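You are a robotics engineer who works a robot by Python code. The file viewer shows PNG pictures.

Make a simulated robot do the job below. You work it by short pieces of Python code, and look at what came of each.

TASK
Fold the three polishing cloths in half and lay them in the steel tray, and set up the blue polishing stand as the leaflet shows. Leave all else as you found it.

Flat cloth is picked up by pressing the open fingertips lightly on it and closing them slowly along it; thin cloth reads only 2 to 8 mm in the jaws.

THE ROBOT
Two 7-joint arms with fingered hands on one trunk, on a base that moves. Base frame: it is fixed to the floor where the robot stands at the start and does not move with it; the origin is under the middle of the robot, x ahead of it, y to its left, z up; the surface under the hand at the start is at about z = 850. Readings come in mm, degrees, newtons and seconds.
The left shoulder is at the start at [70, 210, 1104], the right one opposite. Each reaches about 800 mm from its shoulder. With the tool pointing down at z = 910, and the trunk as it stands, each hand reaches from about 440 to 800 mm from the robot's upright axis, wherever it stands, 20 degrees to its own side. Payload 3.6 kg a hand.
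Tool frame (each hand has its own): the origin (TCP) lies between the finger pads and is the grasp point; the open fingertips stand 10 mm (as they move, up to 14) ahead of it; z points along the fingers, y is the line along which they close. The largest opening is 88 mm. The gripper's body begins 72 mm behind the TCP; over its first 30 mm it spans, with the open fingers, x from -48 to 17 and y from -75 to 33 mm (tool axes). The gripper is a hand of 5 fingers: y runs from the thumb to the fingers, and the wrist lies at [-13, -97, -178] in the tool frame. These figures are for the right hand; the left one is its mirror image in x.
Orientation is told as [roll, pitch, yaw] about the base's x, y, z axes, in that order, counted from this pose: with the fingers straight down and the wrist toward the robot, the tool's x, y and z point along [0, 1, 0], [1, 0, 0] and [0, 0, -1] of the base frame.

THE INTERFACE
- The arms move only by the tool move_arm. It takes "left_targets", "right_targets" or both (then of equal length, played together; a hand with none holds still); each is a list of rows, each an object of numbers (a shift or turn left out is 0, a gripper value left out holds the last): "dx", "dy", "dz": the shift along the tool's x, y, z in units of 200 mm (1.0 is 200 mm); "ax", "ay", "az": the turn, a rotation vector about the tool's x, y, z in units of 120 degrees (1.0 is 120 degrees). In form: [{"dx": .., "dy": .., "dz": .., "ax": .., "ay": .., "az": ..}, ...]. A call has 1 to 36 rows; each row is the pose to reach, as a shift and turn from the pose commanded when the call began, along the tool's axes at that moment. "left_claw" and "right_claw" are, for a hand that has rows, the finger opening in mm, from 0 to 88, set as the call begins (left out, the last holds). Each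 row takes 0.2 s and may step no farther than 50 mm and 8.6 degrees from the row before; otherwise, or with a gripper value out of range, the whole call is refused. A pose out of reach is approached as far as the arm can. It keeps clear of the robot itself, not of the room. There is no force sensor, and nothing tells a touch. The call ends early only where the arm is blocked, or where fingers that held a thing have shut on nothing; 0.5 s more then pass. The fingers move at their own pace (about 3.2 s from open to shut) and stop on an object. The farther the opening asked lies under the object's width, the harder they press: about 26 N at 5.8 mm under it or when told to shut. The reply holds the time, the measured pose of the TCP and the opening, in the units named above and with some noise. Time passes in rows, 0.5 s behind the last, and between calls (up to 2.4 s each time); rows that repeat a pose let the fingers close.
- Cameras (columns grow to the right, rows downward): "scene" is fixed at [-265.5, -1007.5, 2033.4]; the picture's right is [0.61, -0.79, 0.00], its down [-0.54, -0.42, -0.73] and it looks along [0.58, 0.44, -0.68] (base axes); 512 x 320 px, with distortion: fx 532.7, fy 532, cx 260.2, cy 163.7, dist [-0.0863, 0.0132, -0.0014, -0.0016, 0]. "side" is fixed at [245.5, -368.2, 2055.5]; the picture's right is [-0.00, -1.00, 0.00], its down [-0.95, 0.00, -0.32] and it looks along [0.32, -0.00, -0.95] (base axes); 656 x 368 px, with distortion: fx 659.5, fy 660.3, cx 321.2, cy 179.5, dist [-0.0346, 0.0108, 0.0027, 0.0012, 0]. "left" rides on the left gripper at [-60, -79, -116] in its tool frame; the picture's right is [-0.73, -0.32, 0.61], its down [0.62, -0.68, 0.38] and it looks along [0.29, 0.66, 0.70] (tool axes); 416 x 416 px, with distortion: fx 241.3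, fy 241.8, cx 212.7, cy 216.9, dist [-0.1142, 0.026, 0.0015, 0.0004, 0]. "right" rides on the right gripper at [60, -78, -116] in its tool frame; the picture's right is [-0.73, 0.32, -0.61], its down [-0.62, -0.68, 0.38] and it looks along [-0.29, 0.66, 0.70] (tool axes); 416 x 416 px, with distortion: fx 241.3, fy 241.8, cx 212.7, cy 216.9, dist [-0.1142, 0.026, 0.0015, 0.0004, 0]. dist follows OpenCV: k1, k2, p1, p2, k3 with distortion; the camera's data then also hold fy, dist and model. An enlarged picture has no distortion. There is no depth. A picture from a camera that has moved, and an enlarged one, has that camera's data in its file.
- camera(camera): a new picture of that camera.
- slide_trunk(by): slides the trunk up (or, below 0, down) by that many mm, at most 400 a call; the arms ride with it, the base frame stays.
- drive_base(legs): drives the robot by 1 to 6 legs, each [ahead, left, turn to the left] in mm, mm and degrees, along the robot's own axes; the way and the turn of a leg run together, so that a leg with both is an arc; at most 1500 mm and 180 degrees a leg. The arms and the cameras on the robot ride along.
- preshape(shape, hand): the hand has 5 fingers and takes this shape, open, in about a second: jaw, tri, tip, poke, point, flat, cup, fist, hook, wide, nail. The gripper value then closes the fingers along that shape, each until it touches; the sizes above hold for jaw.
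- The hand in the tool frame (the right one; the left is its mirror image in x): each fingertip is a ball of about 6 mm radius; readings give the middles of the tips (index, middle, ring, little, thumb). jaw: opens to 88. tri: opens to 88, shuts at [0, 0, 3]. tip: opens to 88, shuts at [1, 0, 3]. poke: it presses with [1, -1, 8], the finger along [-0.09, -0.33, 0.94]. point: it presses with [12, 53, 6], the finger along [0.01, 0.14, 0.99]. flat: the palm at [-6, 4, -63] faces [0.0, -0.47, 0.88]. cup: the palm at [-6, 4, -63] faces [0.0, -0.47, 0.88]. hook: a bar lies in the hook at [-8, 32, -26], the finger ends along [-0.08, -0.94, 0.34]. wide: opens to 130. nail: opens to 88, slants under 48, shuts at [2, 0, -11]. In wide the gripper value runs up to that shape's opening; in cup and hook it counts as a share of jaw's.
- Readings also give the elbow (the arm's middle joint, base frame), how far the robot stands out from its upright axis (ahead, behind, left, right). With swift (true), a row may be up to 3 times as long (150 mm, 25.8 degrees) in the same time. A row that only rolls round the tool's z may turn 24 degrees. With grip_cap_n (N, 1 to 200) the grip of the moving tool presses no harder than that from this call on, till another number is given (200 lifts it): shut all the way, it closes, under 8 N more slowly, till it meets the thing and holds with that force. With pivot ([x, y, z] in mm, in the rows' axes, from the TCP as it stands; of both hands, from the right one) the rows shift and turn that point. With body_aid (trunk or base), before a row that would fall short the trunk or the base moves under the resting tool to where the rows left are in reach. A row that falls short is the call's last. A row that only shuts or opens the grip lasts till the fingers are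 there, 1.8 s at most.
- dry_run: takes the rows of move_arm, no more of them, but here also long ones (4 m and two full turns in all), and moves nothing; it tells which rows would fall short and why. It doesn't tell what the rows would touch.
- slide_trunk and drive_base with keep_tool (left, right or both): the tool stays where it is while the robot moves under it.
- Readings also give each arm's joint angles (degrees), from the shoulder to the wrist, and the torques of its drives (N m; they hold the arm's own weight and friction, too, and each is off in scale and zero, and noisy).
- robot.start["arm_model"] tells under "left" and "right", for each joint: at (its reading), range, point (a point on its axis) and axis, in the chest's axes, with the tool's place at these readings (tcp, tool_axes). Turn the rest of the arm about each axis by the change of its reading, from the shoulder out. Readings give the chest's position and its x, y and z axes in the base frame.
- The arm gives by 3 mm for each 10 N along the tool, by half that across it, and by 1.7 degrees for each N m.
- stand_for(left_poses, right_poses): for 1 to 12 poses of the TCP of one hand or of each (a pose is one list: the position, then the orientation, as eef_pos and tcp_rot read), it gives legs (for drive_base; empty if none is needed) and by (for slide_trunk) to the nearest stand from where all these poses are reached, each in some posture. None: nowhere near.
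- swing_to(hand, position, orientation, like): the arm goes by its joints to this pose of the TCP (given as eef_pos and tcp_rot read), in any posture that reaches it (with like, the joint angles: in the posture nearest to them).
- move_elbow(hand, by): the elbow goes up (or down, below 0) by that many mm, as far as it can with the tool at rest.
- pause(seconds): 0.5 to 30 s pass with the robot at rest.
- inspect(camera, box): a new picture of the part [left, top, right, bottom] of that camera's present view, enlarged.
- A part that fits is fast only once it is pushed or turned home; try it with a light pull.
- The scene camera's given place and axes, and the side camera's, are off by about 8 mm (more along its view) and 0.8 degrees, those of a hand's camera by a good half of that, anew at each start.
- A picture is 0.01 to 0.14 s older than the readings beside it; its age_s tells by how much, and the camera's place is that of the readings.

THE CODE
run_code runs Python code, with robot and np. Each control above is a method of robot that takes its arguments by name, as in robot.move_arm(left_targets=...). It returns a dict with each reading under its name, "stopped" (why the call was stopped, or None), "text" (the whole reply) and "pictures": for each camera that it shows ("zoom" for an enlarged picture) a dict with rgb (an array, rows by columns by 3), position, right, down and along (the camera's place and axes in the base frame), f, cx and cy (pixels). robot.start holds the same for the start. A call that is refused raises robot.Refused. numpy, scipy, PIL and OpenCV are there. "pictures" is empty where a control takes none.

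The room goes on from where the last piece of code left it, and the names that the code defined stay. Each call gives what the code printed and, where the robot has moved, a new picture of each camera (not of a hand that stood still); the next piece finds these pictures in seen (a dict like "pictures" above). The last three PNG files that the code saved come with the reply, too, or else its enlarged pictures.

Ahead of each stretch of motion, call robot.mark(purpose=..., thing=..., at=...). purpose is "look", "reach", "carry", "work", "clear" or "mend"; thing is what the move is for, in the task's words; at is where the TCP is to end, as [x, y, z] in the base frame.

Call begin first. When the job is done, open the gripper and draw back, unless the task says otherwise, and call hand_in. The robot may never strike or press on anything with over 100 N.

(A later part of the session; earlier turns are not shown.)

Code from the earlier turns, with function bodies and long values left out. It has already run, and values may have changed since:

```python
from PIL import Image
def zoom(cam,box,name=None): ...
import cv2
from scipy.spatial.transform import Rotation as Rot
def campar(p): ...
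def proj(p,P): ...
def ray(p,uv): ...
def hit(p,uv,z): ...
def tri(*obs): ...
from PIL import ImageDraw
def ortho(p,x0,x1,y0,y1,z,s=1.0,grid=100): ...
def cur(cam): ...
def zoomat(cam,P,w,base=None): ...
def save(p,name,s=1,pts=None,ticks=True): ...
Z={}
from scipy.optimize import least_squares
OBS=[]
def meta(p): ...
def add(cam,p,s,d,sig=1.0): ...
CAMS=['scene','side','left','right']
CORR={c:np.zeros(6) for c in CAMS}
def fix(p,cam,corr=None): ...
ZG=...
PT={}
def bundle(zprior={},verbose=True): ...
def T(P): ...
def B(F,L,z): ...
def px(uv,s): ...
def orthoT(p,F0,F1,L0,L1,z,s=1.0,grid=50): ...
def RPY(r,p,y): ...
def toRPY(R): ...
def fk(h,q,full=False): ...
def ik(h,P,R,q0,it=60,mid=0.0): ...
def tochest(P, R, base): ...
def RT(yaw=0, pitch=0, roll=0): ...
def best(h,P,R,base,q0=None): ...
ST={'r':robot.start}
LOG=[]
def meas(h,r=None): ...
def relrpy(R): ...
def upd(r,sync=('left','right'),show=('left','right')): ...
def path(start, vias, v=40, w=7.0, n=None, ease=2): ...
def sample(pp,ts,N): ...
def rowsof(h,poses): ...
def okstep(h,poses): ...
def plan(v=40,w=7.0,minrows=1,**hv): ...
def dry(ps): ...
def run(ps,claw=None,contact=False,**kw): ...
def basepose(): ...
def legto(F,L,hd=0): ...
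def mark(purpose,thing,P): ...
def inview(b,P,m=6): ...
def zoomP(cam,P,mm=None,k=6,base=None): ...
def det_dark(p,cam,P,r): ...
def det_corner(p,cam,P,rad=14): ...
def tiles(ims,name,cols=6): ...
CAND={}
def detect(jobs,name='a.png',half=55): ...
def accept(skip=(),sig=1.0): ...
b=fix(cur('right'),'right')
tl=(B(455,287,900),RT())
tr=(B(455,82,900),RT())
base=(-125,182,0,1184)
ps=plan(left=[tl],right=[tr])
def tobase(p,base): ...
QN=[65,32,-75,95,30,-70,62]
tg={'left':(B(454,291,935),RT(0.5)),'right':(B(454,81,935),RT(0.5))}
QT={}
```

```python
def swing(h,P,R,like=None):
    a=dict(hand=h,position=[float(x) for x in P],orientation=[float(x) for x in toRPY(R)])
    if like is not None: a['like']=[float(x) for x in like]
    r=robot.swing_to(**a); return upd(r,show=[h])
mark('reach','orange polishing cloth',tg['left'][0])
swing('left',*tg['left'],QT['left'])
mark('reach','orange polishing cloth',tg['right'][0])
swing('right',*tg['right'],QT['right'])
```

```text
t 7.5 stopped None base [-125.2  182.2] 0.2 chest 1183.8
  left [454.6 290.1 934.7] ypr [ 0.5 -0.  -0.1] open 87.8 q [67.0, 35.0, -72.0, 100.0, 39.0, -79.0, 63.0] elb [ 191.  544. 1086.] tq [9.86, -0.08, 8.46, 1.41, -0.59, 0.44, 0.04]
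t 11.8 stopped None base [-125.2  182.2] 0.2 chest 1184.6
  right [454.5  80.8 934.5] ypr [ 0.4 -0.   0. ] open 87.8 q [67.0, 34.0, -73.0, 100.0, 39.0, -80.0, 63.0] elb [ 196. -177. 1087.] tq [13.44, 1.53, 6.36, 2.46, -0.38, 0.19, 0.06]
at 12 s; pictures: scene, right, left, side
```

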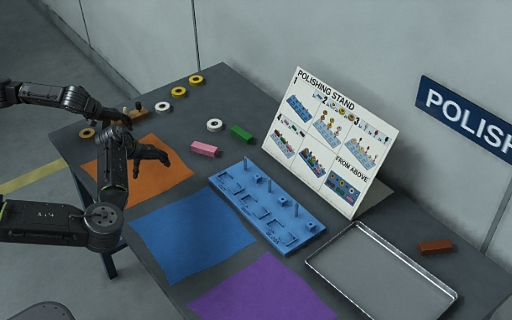

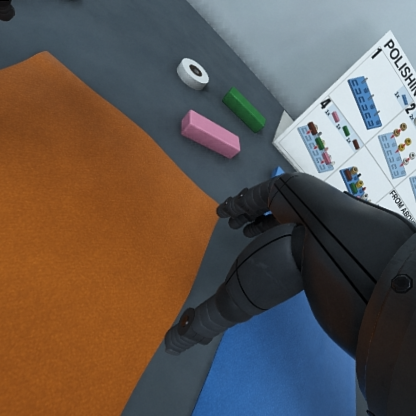

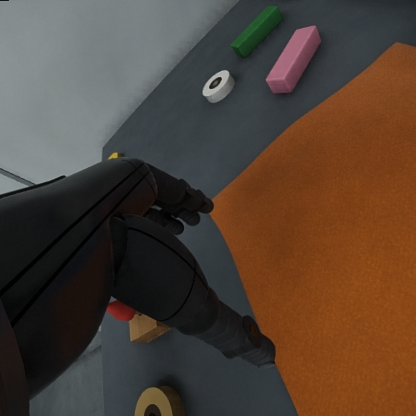

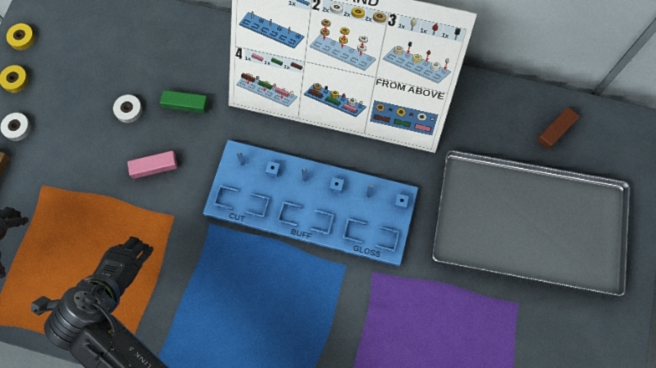

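```python
detect({'right':['oFL','w1'],'left':['oFR','w1','t1'],'side':['oFL']},'a.png')
def tips(h,r=None):
    r=r or ST['r']; P,R=meas(h,r); return np.array([P+R@np.array(t) for t in r[h+'_fingertips']])
def drawballs(p,cam,Ps,rad=6,s=1.5,fixit=True):
    q=fix(p,cam) if fixit else p
    im=save(p,None,s); dr=ImageDraw.Draw(im)
    for P in Ps:
        v=P-q['position']; v/=np.linalg.norm(v); a=np.cross(v,[0.3,0.2,1]);a/=np.linalg.norm(a); b=np.cross(v,a)
        t=np.linspace(0,2*np.pi,40)[:,None]
        uv=(proj(q,P+rad*(np.cos(t)*a+np.sin(t)*b))+0.5)*s-0.5
        for u in uv: dr.point(tuple(u),fill=(255,0,0))
    return im
def bright(p,g=0.55):
    q=dict(p); q['rgb']=(255*(p['rgb']/255.)**g).astype(np.uint8); return q
ims=[]
for h in ['right','left']:
    tp=tips(h)
    for k in (0,4):
        p=zoomP(h,tp[k],k=5); ims.append(drawballs(bright(p),h,tp,s=1.4))
tiles(ims,'b.png',2)
```

```text
at 12 s; pictures: a.png, b.png
```

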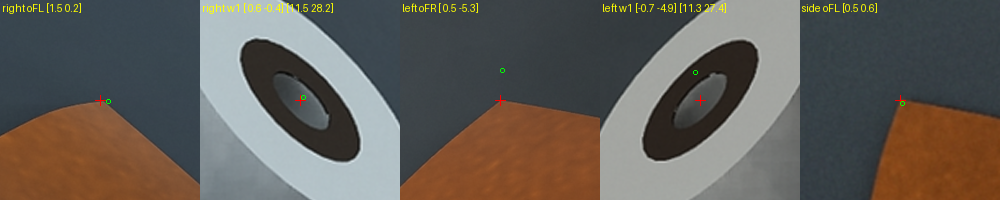

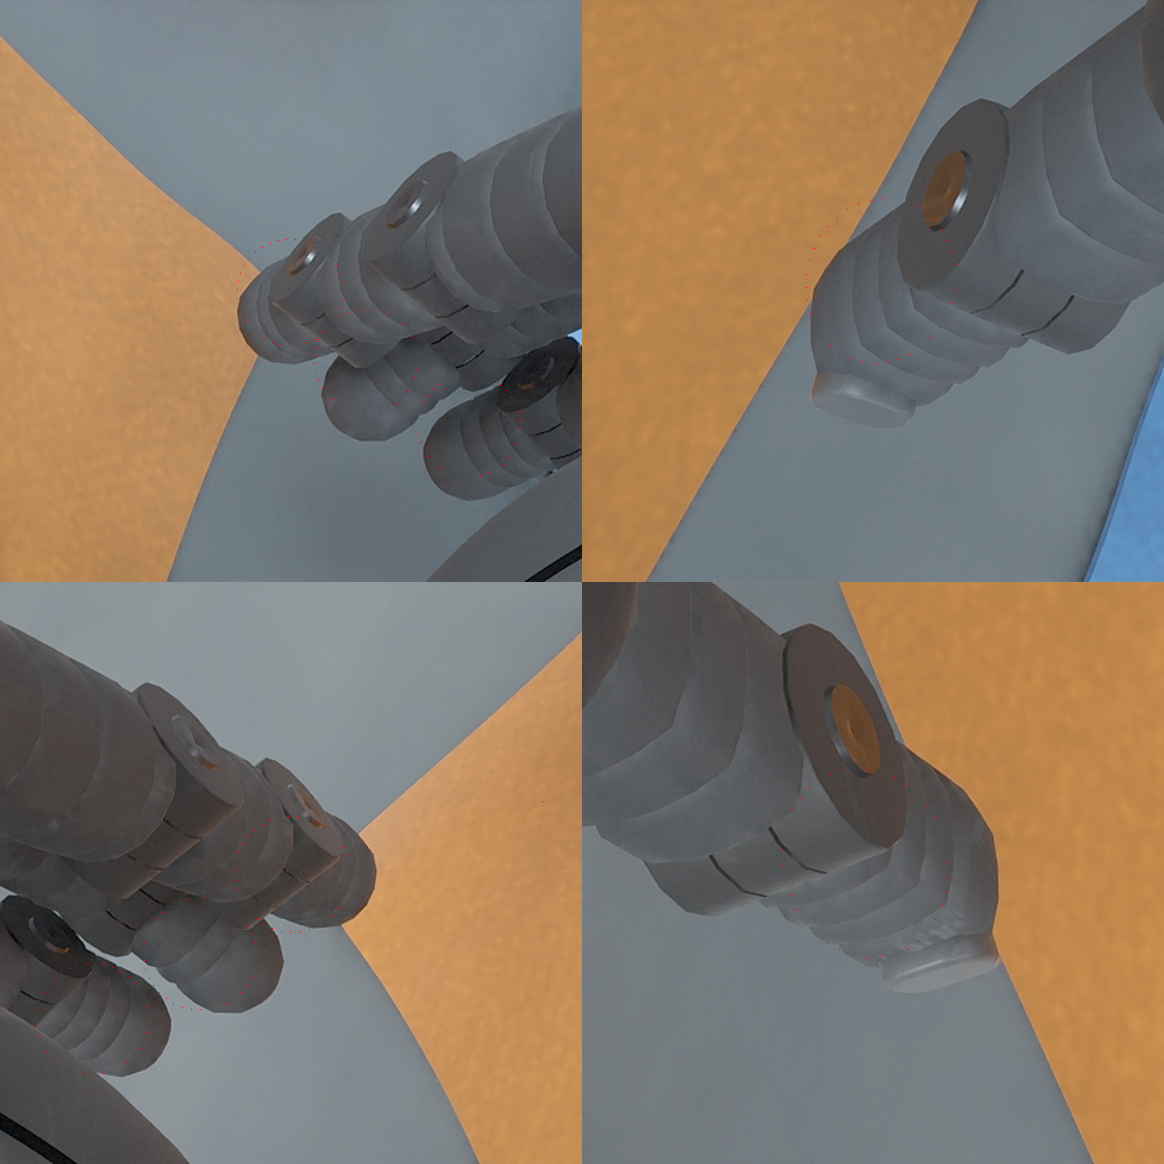

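```python
accept()
FOBS=[]
for h,uvs in (('right',[(288,312),(371,391),(474,450)]),('left',[(326,294),(232,380),(120,443)])):
    tp=tips(h); p=zoomP(h,tp[0],k=5)
    for k,uv in enumerate(uvs): FOBS.append((h,meta(p),px(uv,1.4),tp[k],5.0))
from scipy.sparse import lil_matrix
VC={}
def vkey(cam,m): return (cam,)+tuple(np.round(m['position'],1))
def bundle(zprior={},verbose=True,extra=None):
    names=sorted({o[3] for o in OBS})
    for n in names:
        if n not in PT:
            ob=[(fix(o[1],o[0]),o[2]) for o in OBS if o[3]==n]
            PT[n]=tri(*ob)[0] if len(ob)>1 else hit(*ob[0],855)
    views=sorted({vkey(o[0],o[1]) for o in OBS if o[0] in('left','right')})
    vi={v:i for i,v in enumerate(views)}; ni={n:i for i,n in enumerate(names)}
    x0=np.concatenate([CORR[c] for c in CAMS]+[PT[n] for n in names]+[VC.get(v,np.zeros(6)) for v in views]); o2=24+3*len(names)
    def pre(L):
        Rm=[];c=[];nx=[];f=[]
        for o in L:
            m=o[1]; R=np.array([m['right'],m['down'],m['along']],float); U,_,Vt=np.linalg.svd(R); Rm.append(U@Vt); c.append(m['position'])
            cc,v=ray(m,o[2]); q=R@v; nx.append(q[:2]/q[2]); f.append(m['f']/o[4])
        return np.array(Rm),np.array(c),np.array(nx),np.array(f),np.array([CAMS.index(o[0]) for o in L])
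    A=pre(OBS); Fo=pre(FOBS); FP=np.array([o[3] for o in FOBS])
    pi=np.array([ni[o[3]] for o in OBS]); vv=np.array([vi.get(vkey(o[0],o[1]),len(views)) for o in OBS])
    def rr(A,P,c):
        q=np.einsum('nij,nj->ni',A[0],P-A[1])-c[:,:3]
        # correction turns the axes in the base frame order used by fix()
        q=Rot.from_rotvec(np.radians(c[:,3:])).apply(q)
        return (q[:,:2]/q[:,2:]-A[2])*A[3][:,None]
    def res(x):
        cr=x[:24].reshape(4,6); P=x[24:o2].reshape(-1,3); V=np.vstack([x[o2:].reshape(-1,6),np.zeros((1,6))])
        r=[rr(A,P[pi],cr[A[4]]+V[vv]).ravel(),rr(Fo,FP,cr[Fo[4]]).ravel()]
        for i,c in enumerate(CAMS):
            sp,sr=((5,0.5) if i<2 else (2.8,0.3)); r.append(cr[i]/np.array([sp,sp,sp*1.5,sr,sr,sr]))
        r.append((V[:-1]/np.array([.6,.6,.6,.08,.08,.08])).ravel())
        for g,l in ZG.items():
            z=np.array([P[ni[n]][2] for n in l if n in ni])
            if len(z)==0: continue
            r.append((z-z.mean())/0.3)
            if g in zprior: r.append(np.array([(z.mean()-zprior[g][0])/zprior[g][1]]))
        if extra: r.append(extra({n:P[ni[n]] for n in names}))
        return np.concatenate(r)
    s=least_squares(res,x0,loss='soft_l1',f_scale=2.5)
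    for i,c in enumerate(CAMS): CORR[c]=s.x[6*i:6*i+6]
    for i,n in enumerate(names): PT[n]=s.x[24+3*i:27+3*i]
    for v,i in vi.items(): VC[v]=s.x[o2+6*i:o2+6*i+6]
    R_=res(s.x); r=R_[:2*len(OBS)].reshape(-1,2)
    if verbose:
        for c in CAMS: print(c,np.round(CORR[c],2).tolist())
        print('rms',np.sqrt((r**2).mean()).round(2),[(o[0],o[3],e.round(1).tolist()) for o,e in zip(OBS,r) if np.linalg.norm(e)>2.5])
        print('tips',R_[2*len(OBS):2*len(OBS)+2*len(FOBS)].round(1))
        for v in views[-12:]: print(v[0],T(v[1:]).round(0),VC[v].round(2).tolist())
        print({n:T(PT[n]).round(1).tolist() for n in names})
bundle()
```

```text
scene [5.58, -0.49, -0.55, -0.42, 0.26, -0.34]
side [0.22, -1.05, -2.23, -0.54, 0.09, -0.13]
left [-3.34, -0.2, 8.46, 0.09, -0.07, 0.03]
right [0.7, -2.62, -7.34, -0.1, -0.1, 0.24]
rms 0.29 []
tips [ 0.8  0.6 -0.2 -1.1 -0.3 -0.2 -0.3  0.6 -0.2 -0.3  0.3 -0.1]
left [ 357.   29. 1361.] [0.14, 0.5, 0.22, 0.07, -0.01, -0.02]
left [ 376.  232. 1053.] [-0.2, -0.9, -0.34, -0.1, -0.0, 0.04]
left [ 506.  -37. 1281.] [0.0, 0.18, 0.22, 0.02, 0.0, -0.02]
right [ 148. -205. 1221.] [-0.0, 0.26, -0.29, 0.01, -0.01, -0.0]
right [ 356. -313. 1141.] [0.15, 0.14, 0.19, 0.04, -0.02, -0.01]
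right [ 375.  140. 1051.] [-0.26, -0.23, -0.05, -0.04, 0.03, 0.02]
{'bFL': [593.7, -16.6, 850.7], 'bFR': [574.6, -287.7, 850.6], 'bNL': [322.5, 6.2, 850.6], 'bNR': [301.4, -264.4, 850.6], 'h1': [718.0, -110.1, 885.0], 'h2': [714.3, -235.4, 885.0], 'h3': [710.8, -360.6, 884.9], 'lf': [836.4, 13.9, 854.4], 'oFL': [591.6, 323.5, 850.6], 'oFR': [592.0, 52.2, 850.5], 'oNL': [317.7, 327.8, 850.6], 'oNR': [317.9, 55.9, 850.6], 'p1': [720.1, -47.9, 920.3], 'p2': [716.2, -173.3, 920.3], 'p3': [712.9, -298.4, 920.4], 'sFL': [760.5, -6.9, 864.3], 'sFR': [749.9, -386.3, 864.3], 'sNL': [606.7, -2.8, 864.3], 'sNR': [595.9, -382.3, 864.3], 't1': [407.1, 454.6, 865.1], 't2': [433.3, -734.7, 865.1], 'uFL': [574.4, -335.4, 850.7], 'uFR': [579.3, -607.2, 850.6], 'uNL': [300.5, -336.1, 850.6], 'uNR': [305.7, -608.3, 850.6], 'w1': [782.4, 210.2, 865.1], 'w2': [693.9, 417.6, 865.1], 'y1': [793.2, 462.4, 865.1], 'y2': [889.6, 486.9, 865.1]}
at 12 s; pictures: 114_zoom.png, 116_zoom.png
```

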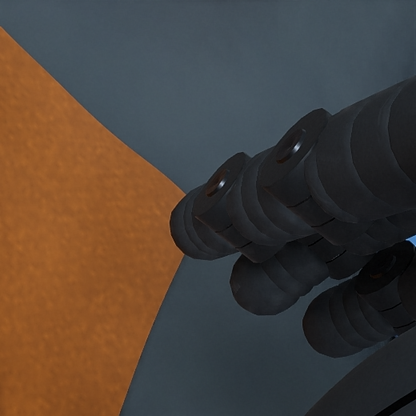

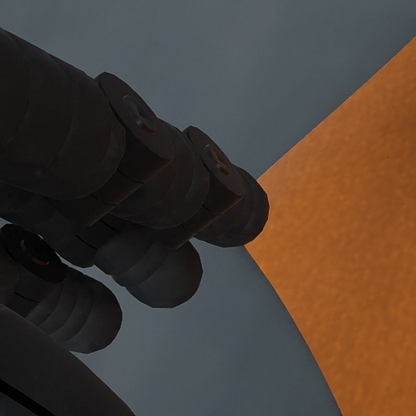

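```python
def clothgrip(c,inset=30):
    FL,FR,NL,NR=[T(PT[c+k]) for k in('FL','FR','NL','NR')]
    mL=(FL+NL)/2; mR=(FR+NR)/2; d=(mL-mR); d[2]=0; d/=np.linalg.norm(d)
    yaw=-np.degrees(np.arctan2(d[0],d[1]))
    return mL-inset*d,mR+inset*d,yaw
gL,gR,yw=clothgrip('o',32); print(gL,gR,yw)
gL[1]-=2; gR[1]-=2   # the side edges bow a little to the right
mark('reach','orange polishing cloth',B(gL[0],gL[1],864))
ps=plan(left=[(B(gL[0],gL[1],872),RT(yw))],right=[(B(gR[0],gR[1],872),RT(yw))],v=18)
r=run(ps,claw=64)
for h in('left','right'): print(r[h+'_fingertips'],[T(t).round(1).tolist() for t in tips(h)])
```

```text
[454.7 293.6 850.6] [454.9  86.1 850.6] 0.05244997001477843
  err left [ 0.1 -0.2 -0.4]
  err right [-0.8  0.1  0.3]
t 14.1 stopped None base [-125.2  182.2] 0.2 chest 1183.5
  left [454.8 291.4 871.6] ypr [ 0.  -0.1 -0. ] open 64.3 q [67.0, 35.0, -83.0, 96.0, 36.0, -70.0, 68.0] elb [ 190.  544. 1081.] tq [9.93, -0.62, 8.2, 1.33, -0.64, 0.56, 0.07]
  right [454.1  84.1 872.3] ypr [ 0.4 -0.   0. ] open 62.7 q [67.0, 34.0, -83.0, 96.0, 36.0, -70.0, 69.0] elb [ 196. -174. 1081.] tq [13.84, 1.07, 6.02, 2.23, -0.46, 0.21, 0.03]
  >> ["left joints allow a turn about the tool's z of: [110.0, -90.0]", "right joints allow a turn about the tool's z of: [90.0, -110.0]"]
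[[-4.9, 37.6, 2.8], [9.0, 37.9, 3.2], [23.0, 38.9, -0.1], [35.1, 36.4, -11.4], [-0.4, -39.1, 2.2]] [[492.4, 286.5, 868.7], [492.7, 300.4, 868.3], [493.7, 314.4, 871.6], [491.3, 326.5, 882.9], [415.7, 291.0, 869.5]]
[[5.2, 38.1, 3.3], [-8.8, 37.3, 3.2], [-23.0, 39.3, -0.1], [-35.4, 40.1, -11.7], [0.2, -39.4, 2.3]] [[492.2, 89.6, 869.0], [491.5, 75.6, 869.1], [493.6, 61.4, 872.4], [494.5, 49.0, 884.0], [414.7, 84.1, 870.0]]
at 14 s; pictures: scene, right, left, side
```

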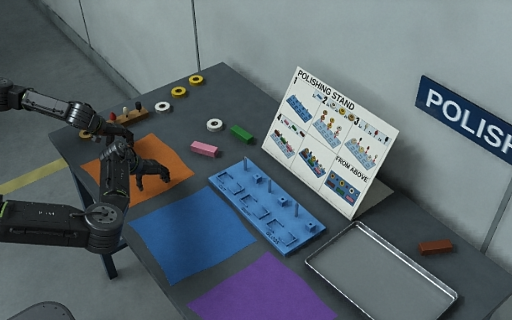

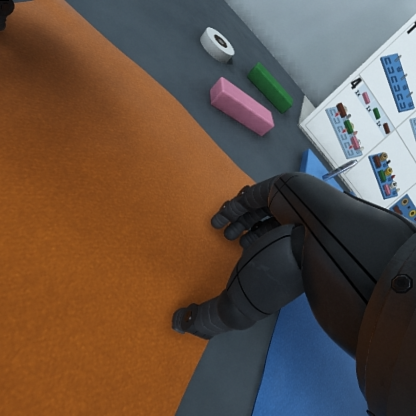

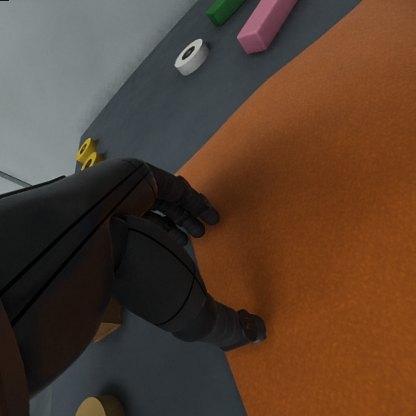

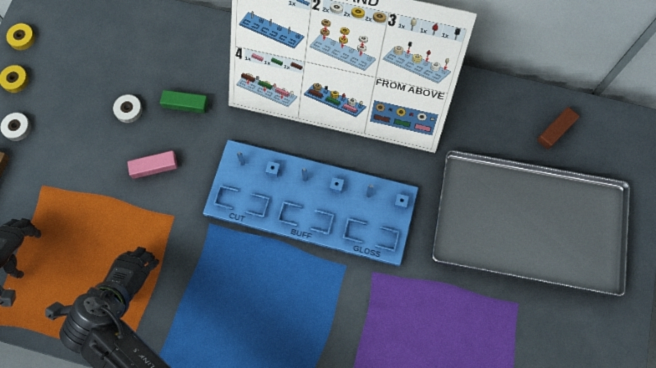

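```python
def force(h,r1,r0):
    q=r1[h+'_joint angles']; p,R,pts,axs=fk(h,q,True)
    J=np.cross(axs,p-pts)/1000
    dt=np.array(r1[h+'_joint torques'])-np.array(r0[h+'_joint torques'])
    return -np.linalg.lstsq(J,dt,rcond=None)[0]
r0=ST['r']
ps=plan(left=[(B(gL[0],gL[1],858.8),RT(yw))],right=[(B(gR[0],gR[1],858.8),RT(yw))],v=5)
r=run(ps,contact=True)
for h in('left','right'): print(force(h,r,r0),r[h+'_fingertips'])
```

```text
err left [-0.6 -0.1  1.3]
  err right [-0.1  0.1  1.6]
t 15.0 stopped None base [-125.2  182.2] 0.2 chest 1183.6
  left [454.1 291.6 860.1] ypr [ 0.  -0.1 -0. ] open 64.4 q [66.0, 34.0, -83.0, 96.0, 35.0, -68.0, 69.0] elb [ 188.  543. 1075.] tq [9.63, -1.05, 7.28, 1.2, -0.56, 0.56, 0.1]
  right [454.8  84.2 860.4] ypr [-0.1  0.1 -0. ] open 62.7 q [66.0, 33.0, -83.0, 95.0, 34.0, -70.0, 70.0] elb [ 194. -171. 1075.] tq [11.81, 0.33, 4.68, 2.18, -0.14, 0.21, 0.05]
  >> ["left joints allow a turn about the tool's z of: [110.0, -90.0]", "right joints allow a turn about the tool's z of: [90.0, -120.0]"]
[-0.7  0.8  1.7] [[-4.9, 37.6, 2.8], [9.0, 37.9, 3.2], [23.0, 38.9, -0.1], [35.1, 36.4, -11.4], [-0.4, -39.1, 2.2]]
[-0.3 -1.5  4.1] [[5.2, 38.1, 3.3], [-8.8, 37.3, 3.2], [-23.0, 39.3, -0.1], [-35.4, 40.1, -11.7], [0.2, -39.4, 2.3]]
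at 15 s; pictures: scene, right, left, side
```

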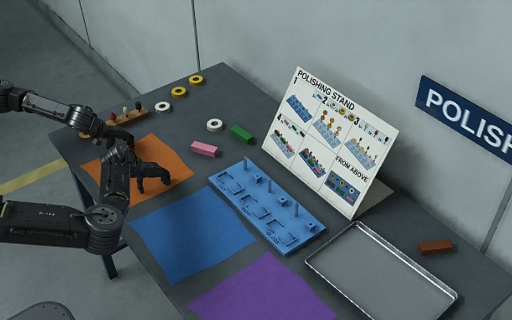

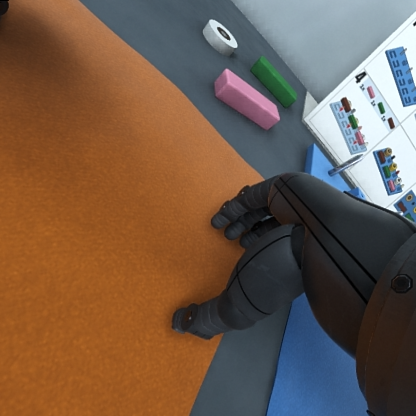

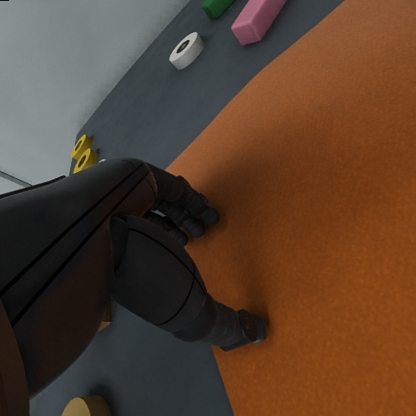

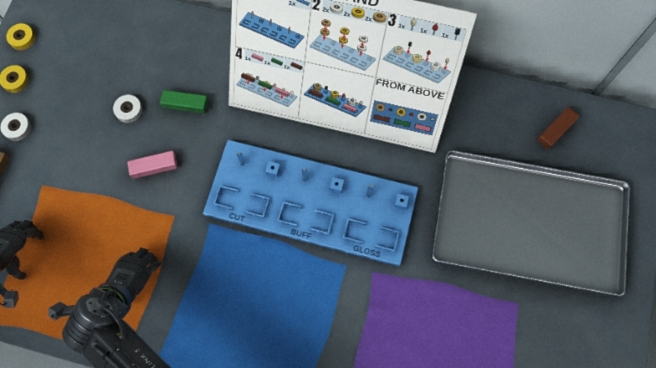

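```python
mark('work','orange polishing cloth',B(gL[0],gL[1],858))
r0=ST['r']
ps={h:[(B(g[0],g[1],z),RT(yw)) for z in np.linspace(858.3,857.8,11)] for h,g in(('left',gL),('right',gR))}
r=run(ps,claw=0,contact=True)
for h in('left','right'): print(force(h,r,r0),r[h+'_fingertips'])
```

```text
err left [-0.  -0.5  1.4]
  err right [ 0.9 -0.1  2.8]
t 21.0 stopped None base [-125.2  182.2] 0.2 chest 1183.6
  left [454.7 291.2 859.2] ypr [ 0. -0.  0.] open 0.0 q [65.0, 34.0, -83.0, 95.0, 35.0, -68.0, 69.0] elb [ 189.  542. 1075.] tq [8.66, 0.63, 6.6, 0.55, -0.54, 0.01, -0.04]
  right [455.8  83.9 860.6] ypr [-0.1  0.1  0.1] open 0.0 q [66.0, 33.0, -83.0, 95.0, 34.0, -69.0, 70.0] elb [ 195. -170. 1075.] tq [9.98, 0.52, 3.73, 2.05, 0.37, -0.03, -0.09]
  >> ["left joints allow a turn about the tool's z of: [110.0, -90.0]", "right joints allow a turn about the tool's z of: [90.0, -120.0]"]
[ 1.5 -2.9  0.8] [[-5.0, -5.7, 0.0], [9.9, 20.3, 2.9], [23.3, 3.6, 0.1], [35.6, 32.0, -10.1], [4.2, 11.2, -3.6]]
[1.4 0.4 2.4] [[5.7, 1.9, 2.8], [-8.8, 5.1, 2.8], [-23.6, -2.2, 0.4], [-35.4, 0.4, -10.3], [-0.5, 6.0, 0.7]]
at 21 s; pictures: scene, right, left, side
```

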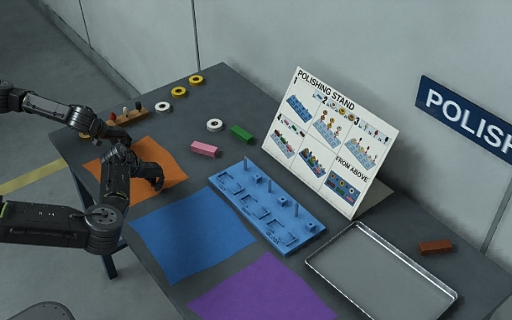

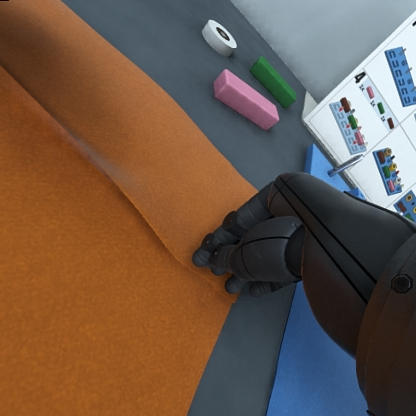

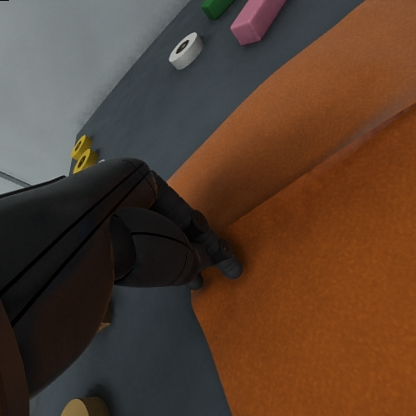

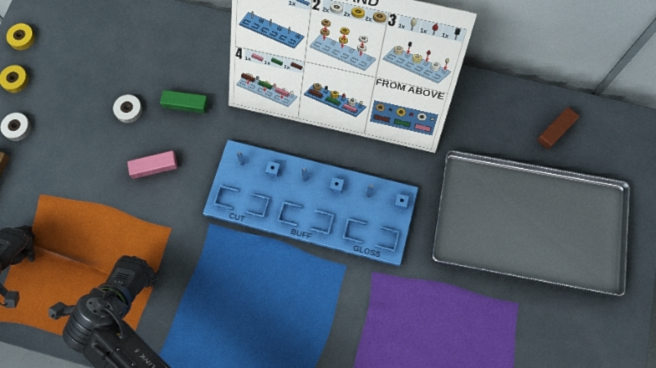

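```python
ims=[]
for h in ['right','left']:
    p=zoomP(h,meas(h)[0],k=3); ims.append(save(bright(p,0.65),None,1.6))
tiles(ims,'a.png',2)
p=zoomP('scene',B(454,190,851),k=4); save(bright(p,0.7),'b.png',2.3)
p=zoomP('side',B(454,190,851),k=2.2); save(bright(p,0.7),'c.png',2)
```

```text
at 25 s; pictures: a.png, b.png, c.png
```

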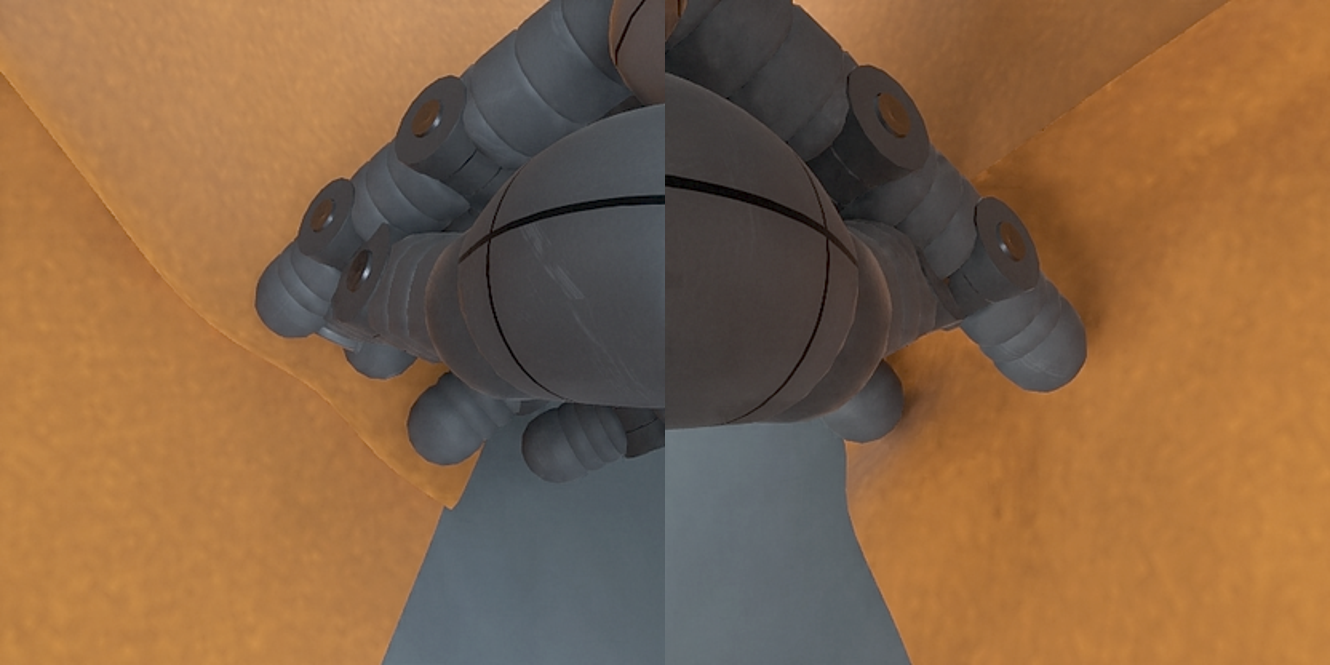

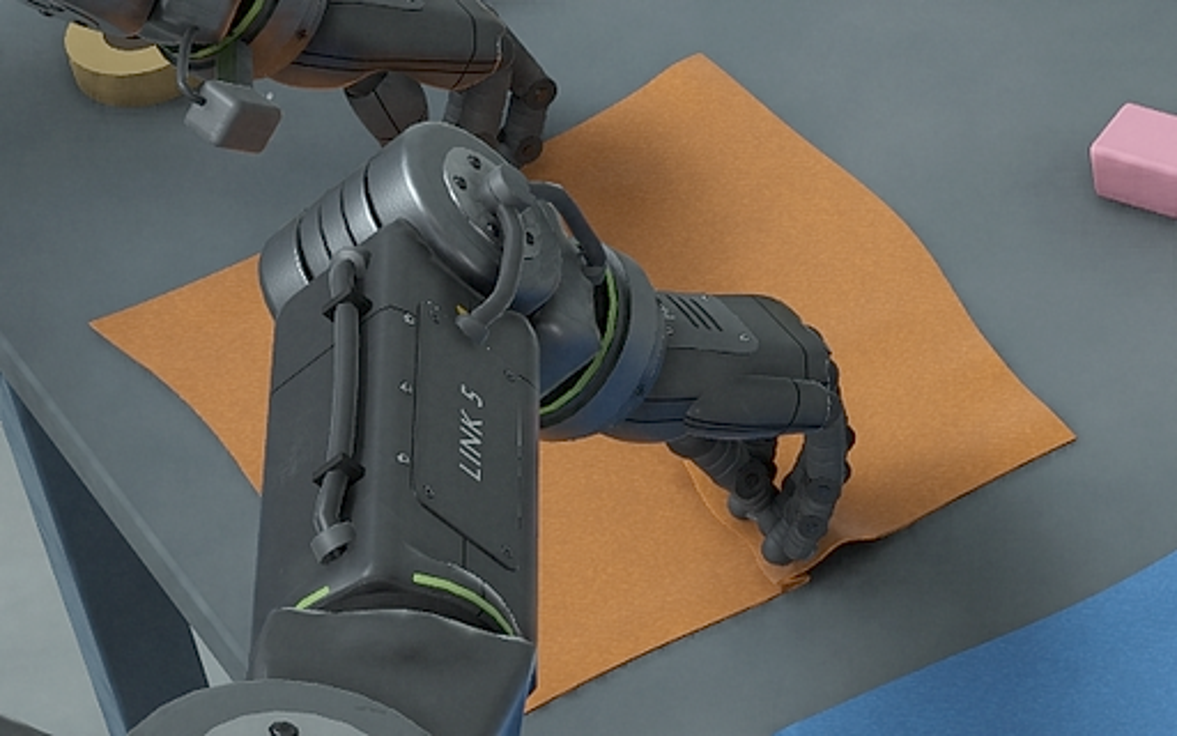

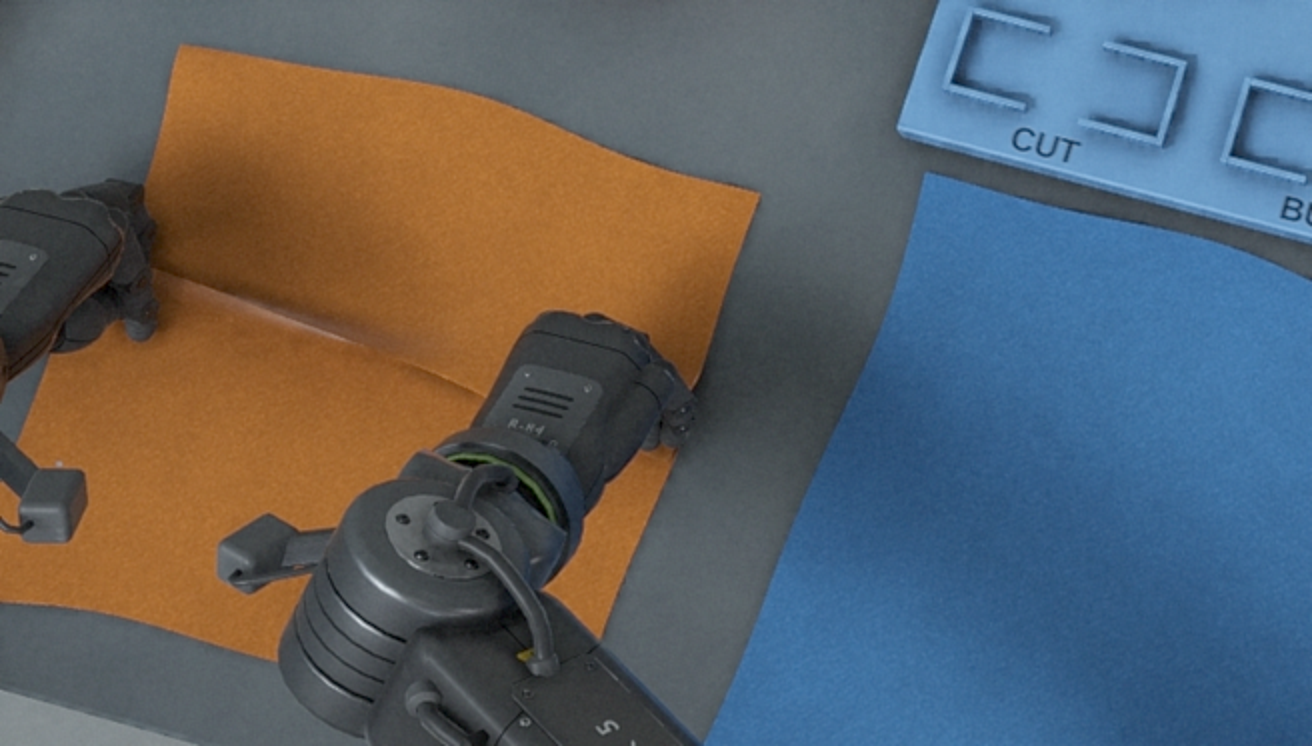

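```python
mark('mend','orange polishing cloth',B(gL[0],gL[1],859))
r0=ST['r']
ps={h:[(B(g[0],g[1],858.6),RT(yw))]*2 for h,g in(('left',gL),('right',gR))}
r=run(ps,claw=66,contact=True)
for h in('left','right'): print(force(h,r,LOG[4]),r[h+'_fingertips'])
p=zoomP('side',B(454,190,851),k=2.2); save(bright(p,0.7),'c.png',2)
```

```text
err left [-0.2 -0.2  1.6]
  err right [-0.1  0.6  2. ]
t 26.6 stopped None base [-125.1  182.2] 0.2 chest 1183.6
  left [454.5 291.5 860.2] ypr [0.  0.1 0. ] open 65.4 q [66.0, 34.0, -83.0, 96.0, 35.0, -68.0, 69.0] elb [ 189.  542. 1075.] tq [8.67, -0.4, 6.86, 1.04, -0.03, 0.33, 0.08]
  right [454.8  84.7 860.6] ypr [0.  0.2 0. ] open 63.8 q [66.0, 33.0, -83.0, 95.0, 34.0, -69.0, 70.0] elb [ 195. -171. 1075.] tq [12.14, 2.03, 4.55, 1.22, -0.52, 0.08, -0.02]
  >> ["left joints allow a turn about the tool's z of: [110.0, -90.0]", "right joints allow a turn about the tool's z of: [90.0, -120.0]"]
[ 1.1 -0.4  2.3] [[-5.1, 42.2, 3.0], [9.3, 39.1, 4.3], [23.3, 39.8, 0.1], [35.7, 37.7, -11.3], [-0.3, -40.2, 1.3]]
[-1.5  0.9  4.4] [[4.0, 33.0, 4.5], [-9.3, 41.3, 2.6], [-23.0, 35.9, -0.8], [-36.0, 37.0, -11.6], [0.6, -35.9, 3.0]]
at 27 s; pictures: scene, right, left, side, c.png
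```

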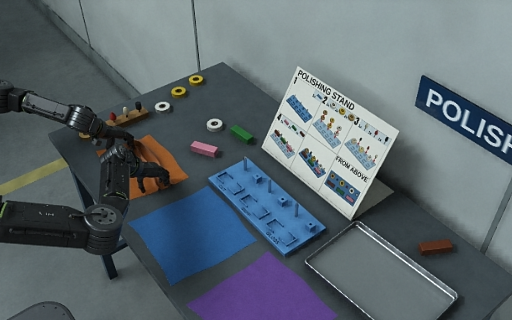

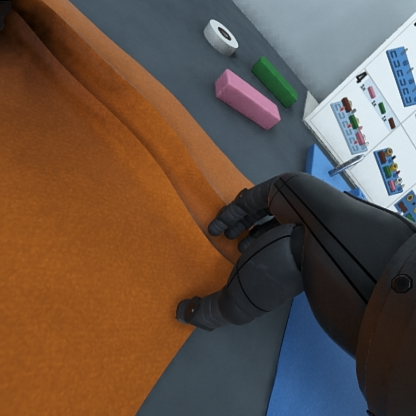

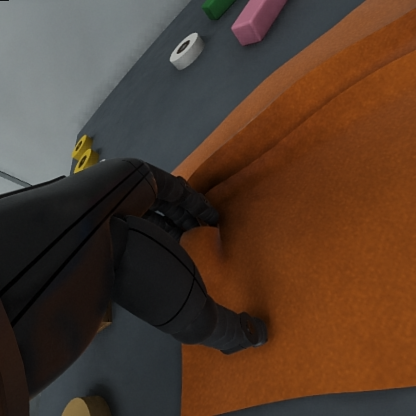

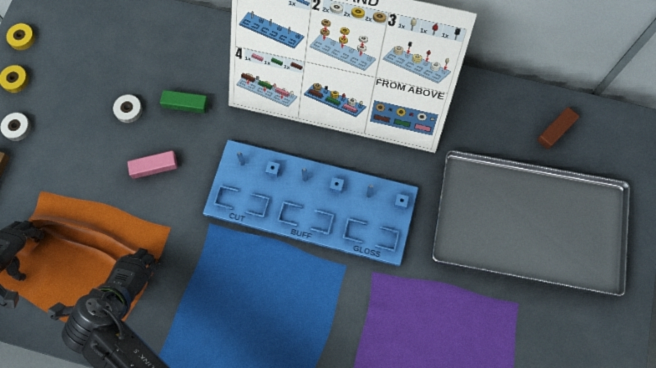

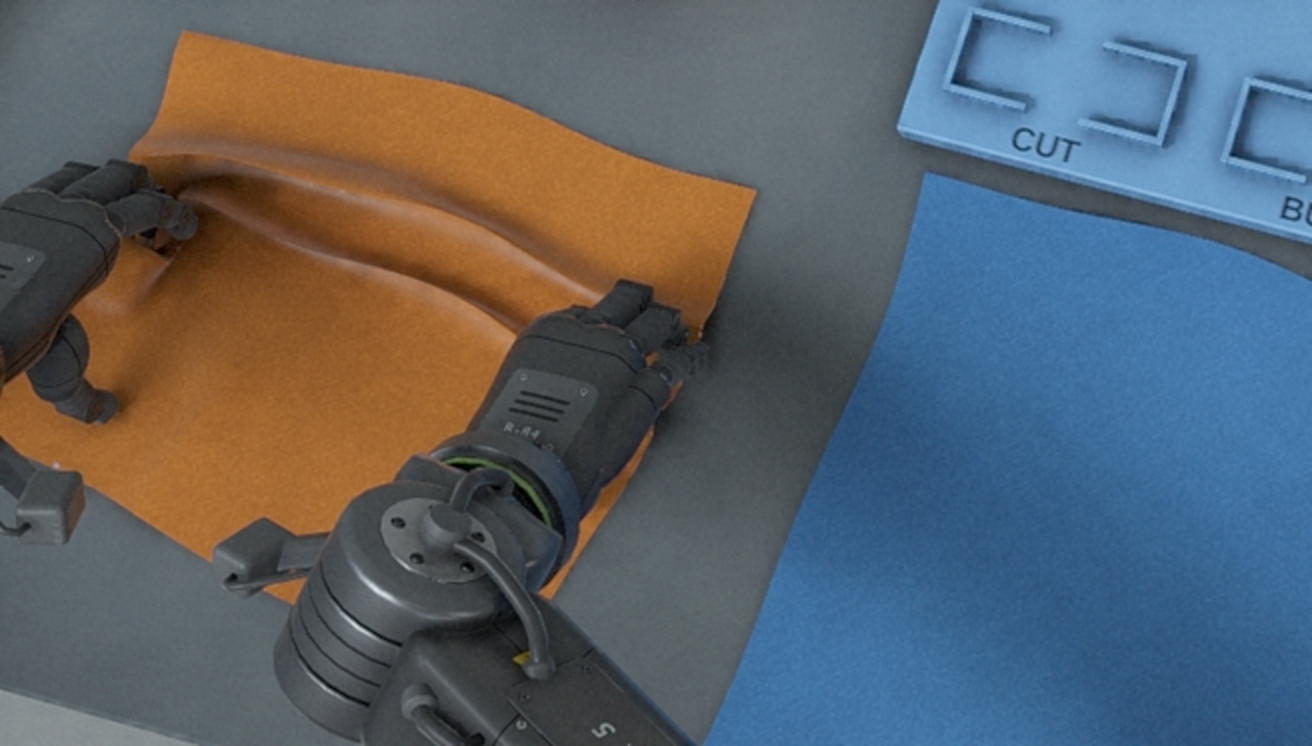

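```python
ims=[]
p=zoomP('scene',B(454,190,851),k=3.6); ims.append(orthoT(fix(bright(p,0.7),'scene'),280,640,0,400,851,1.6))
p=zoomP('side',B(454,190,851),k=2.0); ims.append(orthoT(fix(bright(p,0.7),'side'),280,640,0,400,851,1.6))
for h in('left','right'): ims.append(orthoT(fix(bright(cur(h),0.7),h),280,640,0,400,851,1.6))
tiles(ims,'a.png',2)
p=zoomP('scene',B(454,190,851),k=4); save(bright(p,0.7),'b.png',2.3)
```

```text
at 27 s; pictures: a.png, b.png
```

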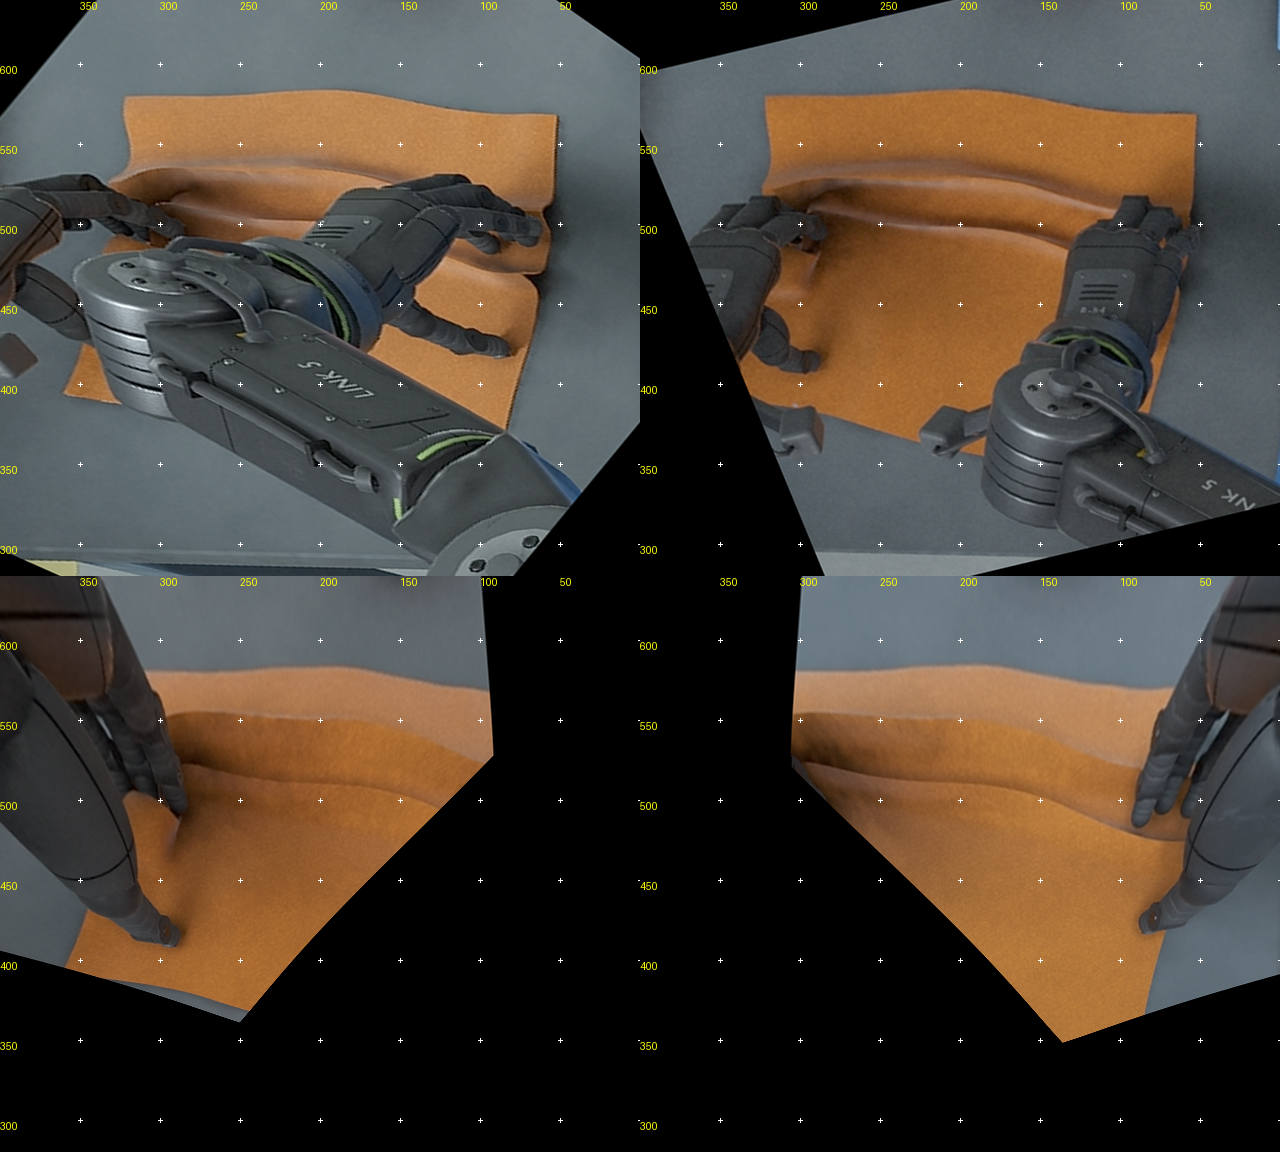

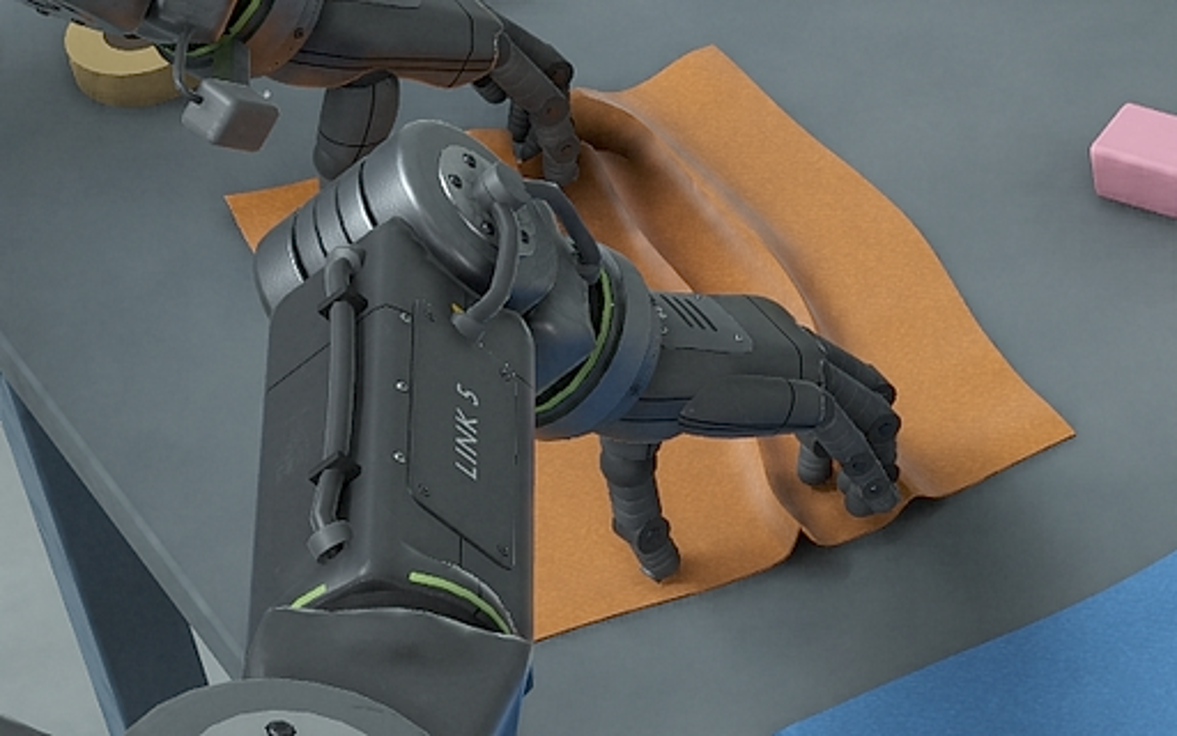

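```python
def attip(h,k,Pt,R):
    return (Pt-R@np.array(ST['r'][h+'_fingertips'][k]),R)
vias={}
for h,d in(('left',(-70,-23)),('right',(-30,-17))):
    t0=T(tips(h)[4]); print(t0)
    R=RT(0,15); zt=851.1+6-2.2
    vias[h]=[attip(h,4,B(t0[0],t0[1],zt+0.5),RT(0,7))+(15,),attip(h,4,B(t0[0],t0[1],zt),R)+(15,),attip(h,4,B(t0[0]+d[0]/2,t0[1]+d[1]/2,zt),R)+(10,),attip(h,4,B(t0[0]+d[0],t0[1]+d[1],zt),R)+(10,)]
ps=plan(w=5,**vias); dry(ps)
mark('mend','orange polishing cloth',ps['left'][-1][0])
r=run(ps,contact=True)
for h in('left','right'): print(force(h,r,LOG[4]),r[h+'_fingertips'],T(tips(h)[4]))
def clothview(F0,F1,L0,L1,z=851,s=1.6,name='a.png',cams=('scene','side','left','right')):
    ims=[];C=B((F0+F1)/2,(L0+L1)/2,z)
    for c in cams:
        if c in('scene','side'): p=zoomP(c,C,mm=max(F1-F0,L1-L0)*(1.0 if c=='scene' else 1.15))
        else: p=cur(c)
        ims.append(orthoT(fix(bright(p,0.7),c),F0,F1,L0,L1,z,s))
    tiles(ims,name,2)
clothview(270,630,0,400)
```

```text
[414.3 291.2 858.8]
[418.9  85.3 857.5]
rows 12 ['every row is in reach']
  err left [0.8 0.4 2.8]
  err right [0.3 2.1 2.1]
t 30.0 stopped None base [-125.2  182.2] 0.2 chest 1183.7
  left [383.6 268.9 869.4] ypr [ 0.  14.8 -0.2] open 67.1 q [58.0, 39.0, -87.0, 118.0, 8.0, -79.0, 86.0] elb [ 161.  561. 1050.] tq [5.71, -1.3, 3.51, 2.34, 0.96, 0.29, -0.02]
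  right [423.1  69.8 869.2] ypr [-0.4 14.7  0.4] open 64.7 q [60.0, 41.0, -86.0, 111.0, 12.0, -71.0, 84.0] elb [ 163. -208. 1062.] tq [8.22, 3.46, 2.63, 1.52, 0.25, -0.61, -0.3]
  >> ["left joints allow a turn about the tool's z of: [70.0, 0.0]", "right joints allow a turn about the tool's z of: [10.0, -60.0]"]
[7.4 0.3 5.7] [[-4.3, 39.2, 3.1], [8.5, 38.5, 4.0], [23.3, 39.8, 0.1], [36.4, 38.8, -12.0], [-0.7, -40.7, 2.1]] [344.8 268.2 857. ]
[5.8 4.3 6.5] [[4.1, 39.5, 3.4], [-9.0, 38.8, 2.8], [-22.8, 38.4, 0.6], [-36.2, 40.4, -11.9], [1.4, -39.7, 0.4]] [384.8  71.5 858.7]
at 31 s; pictures: scene, right, left, side, a.png
```

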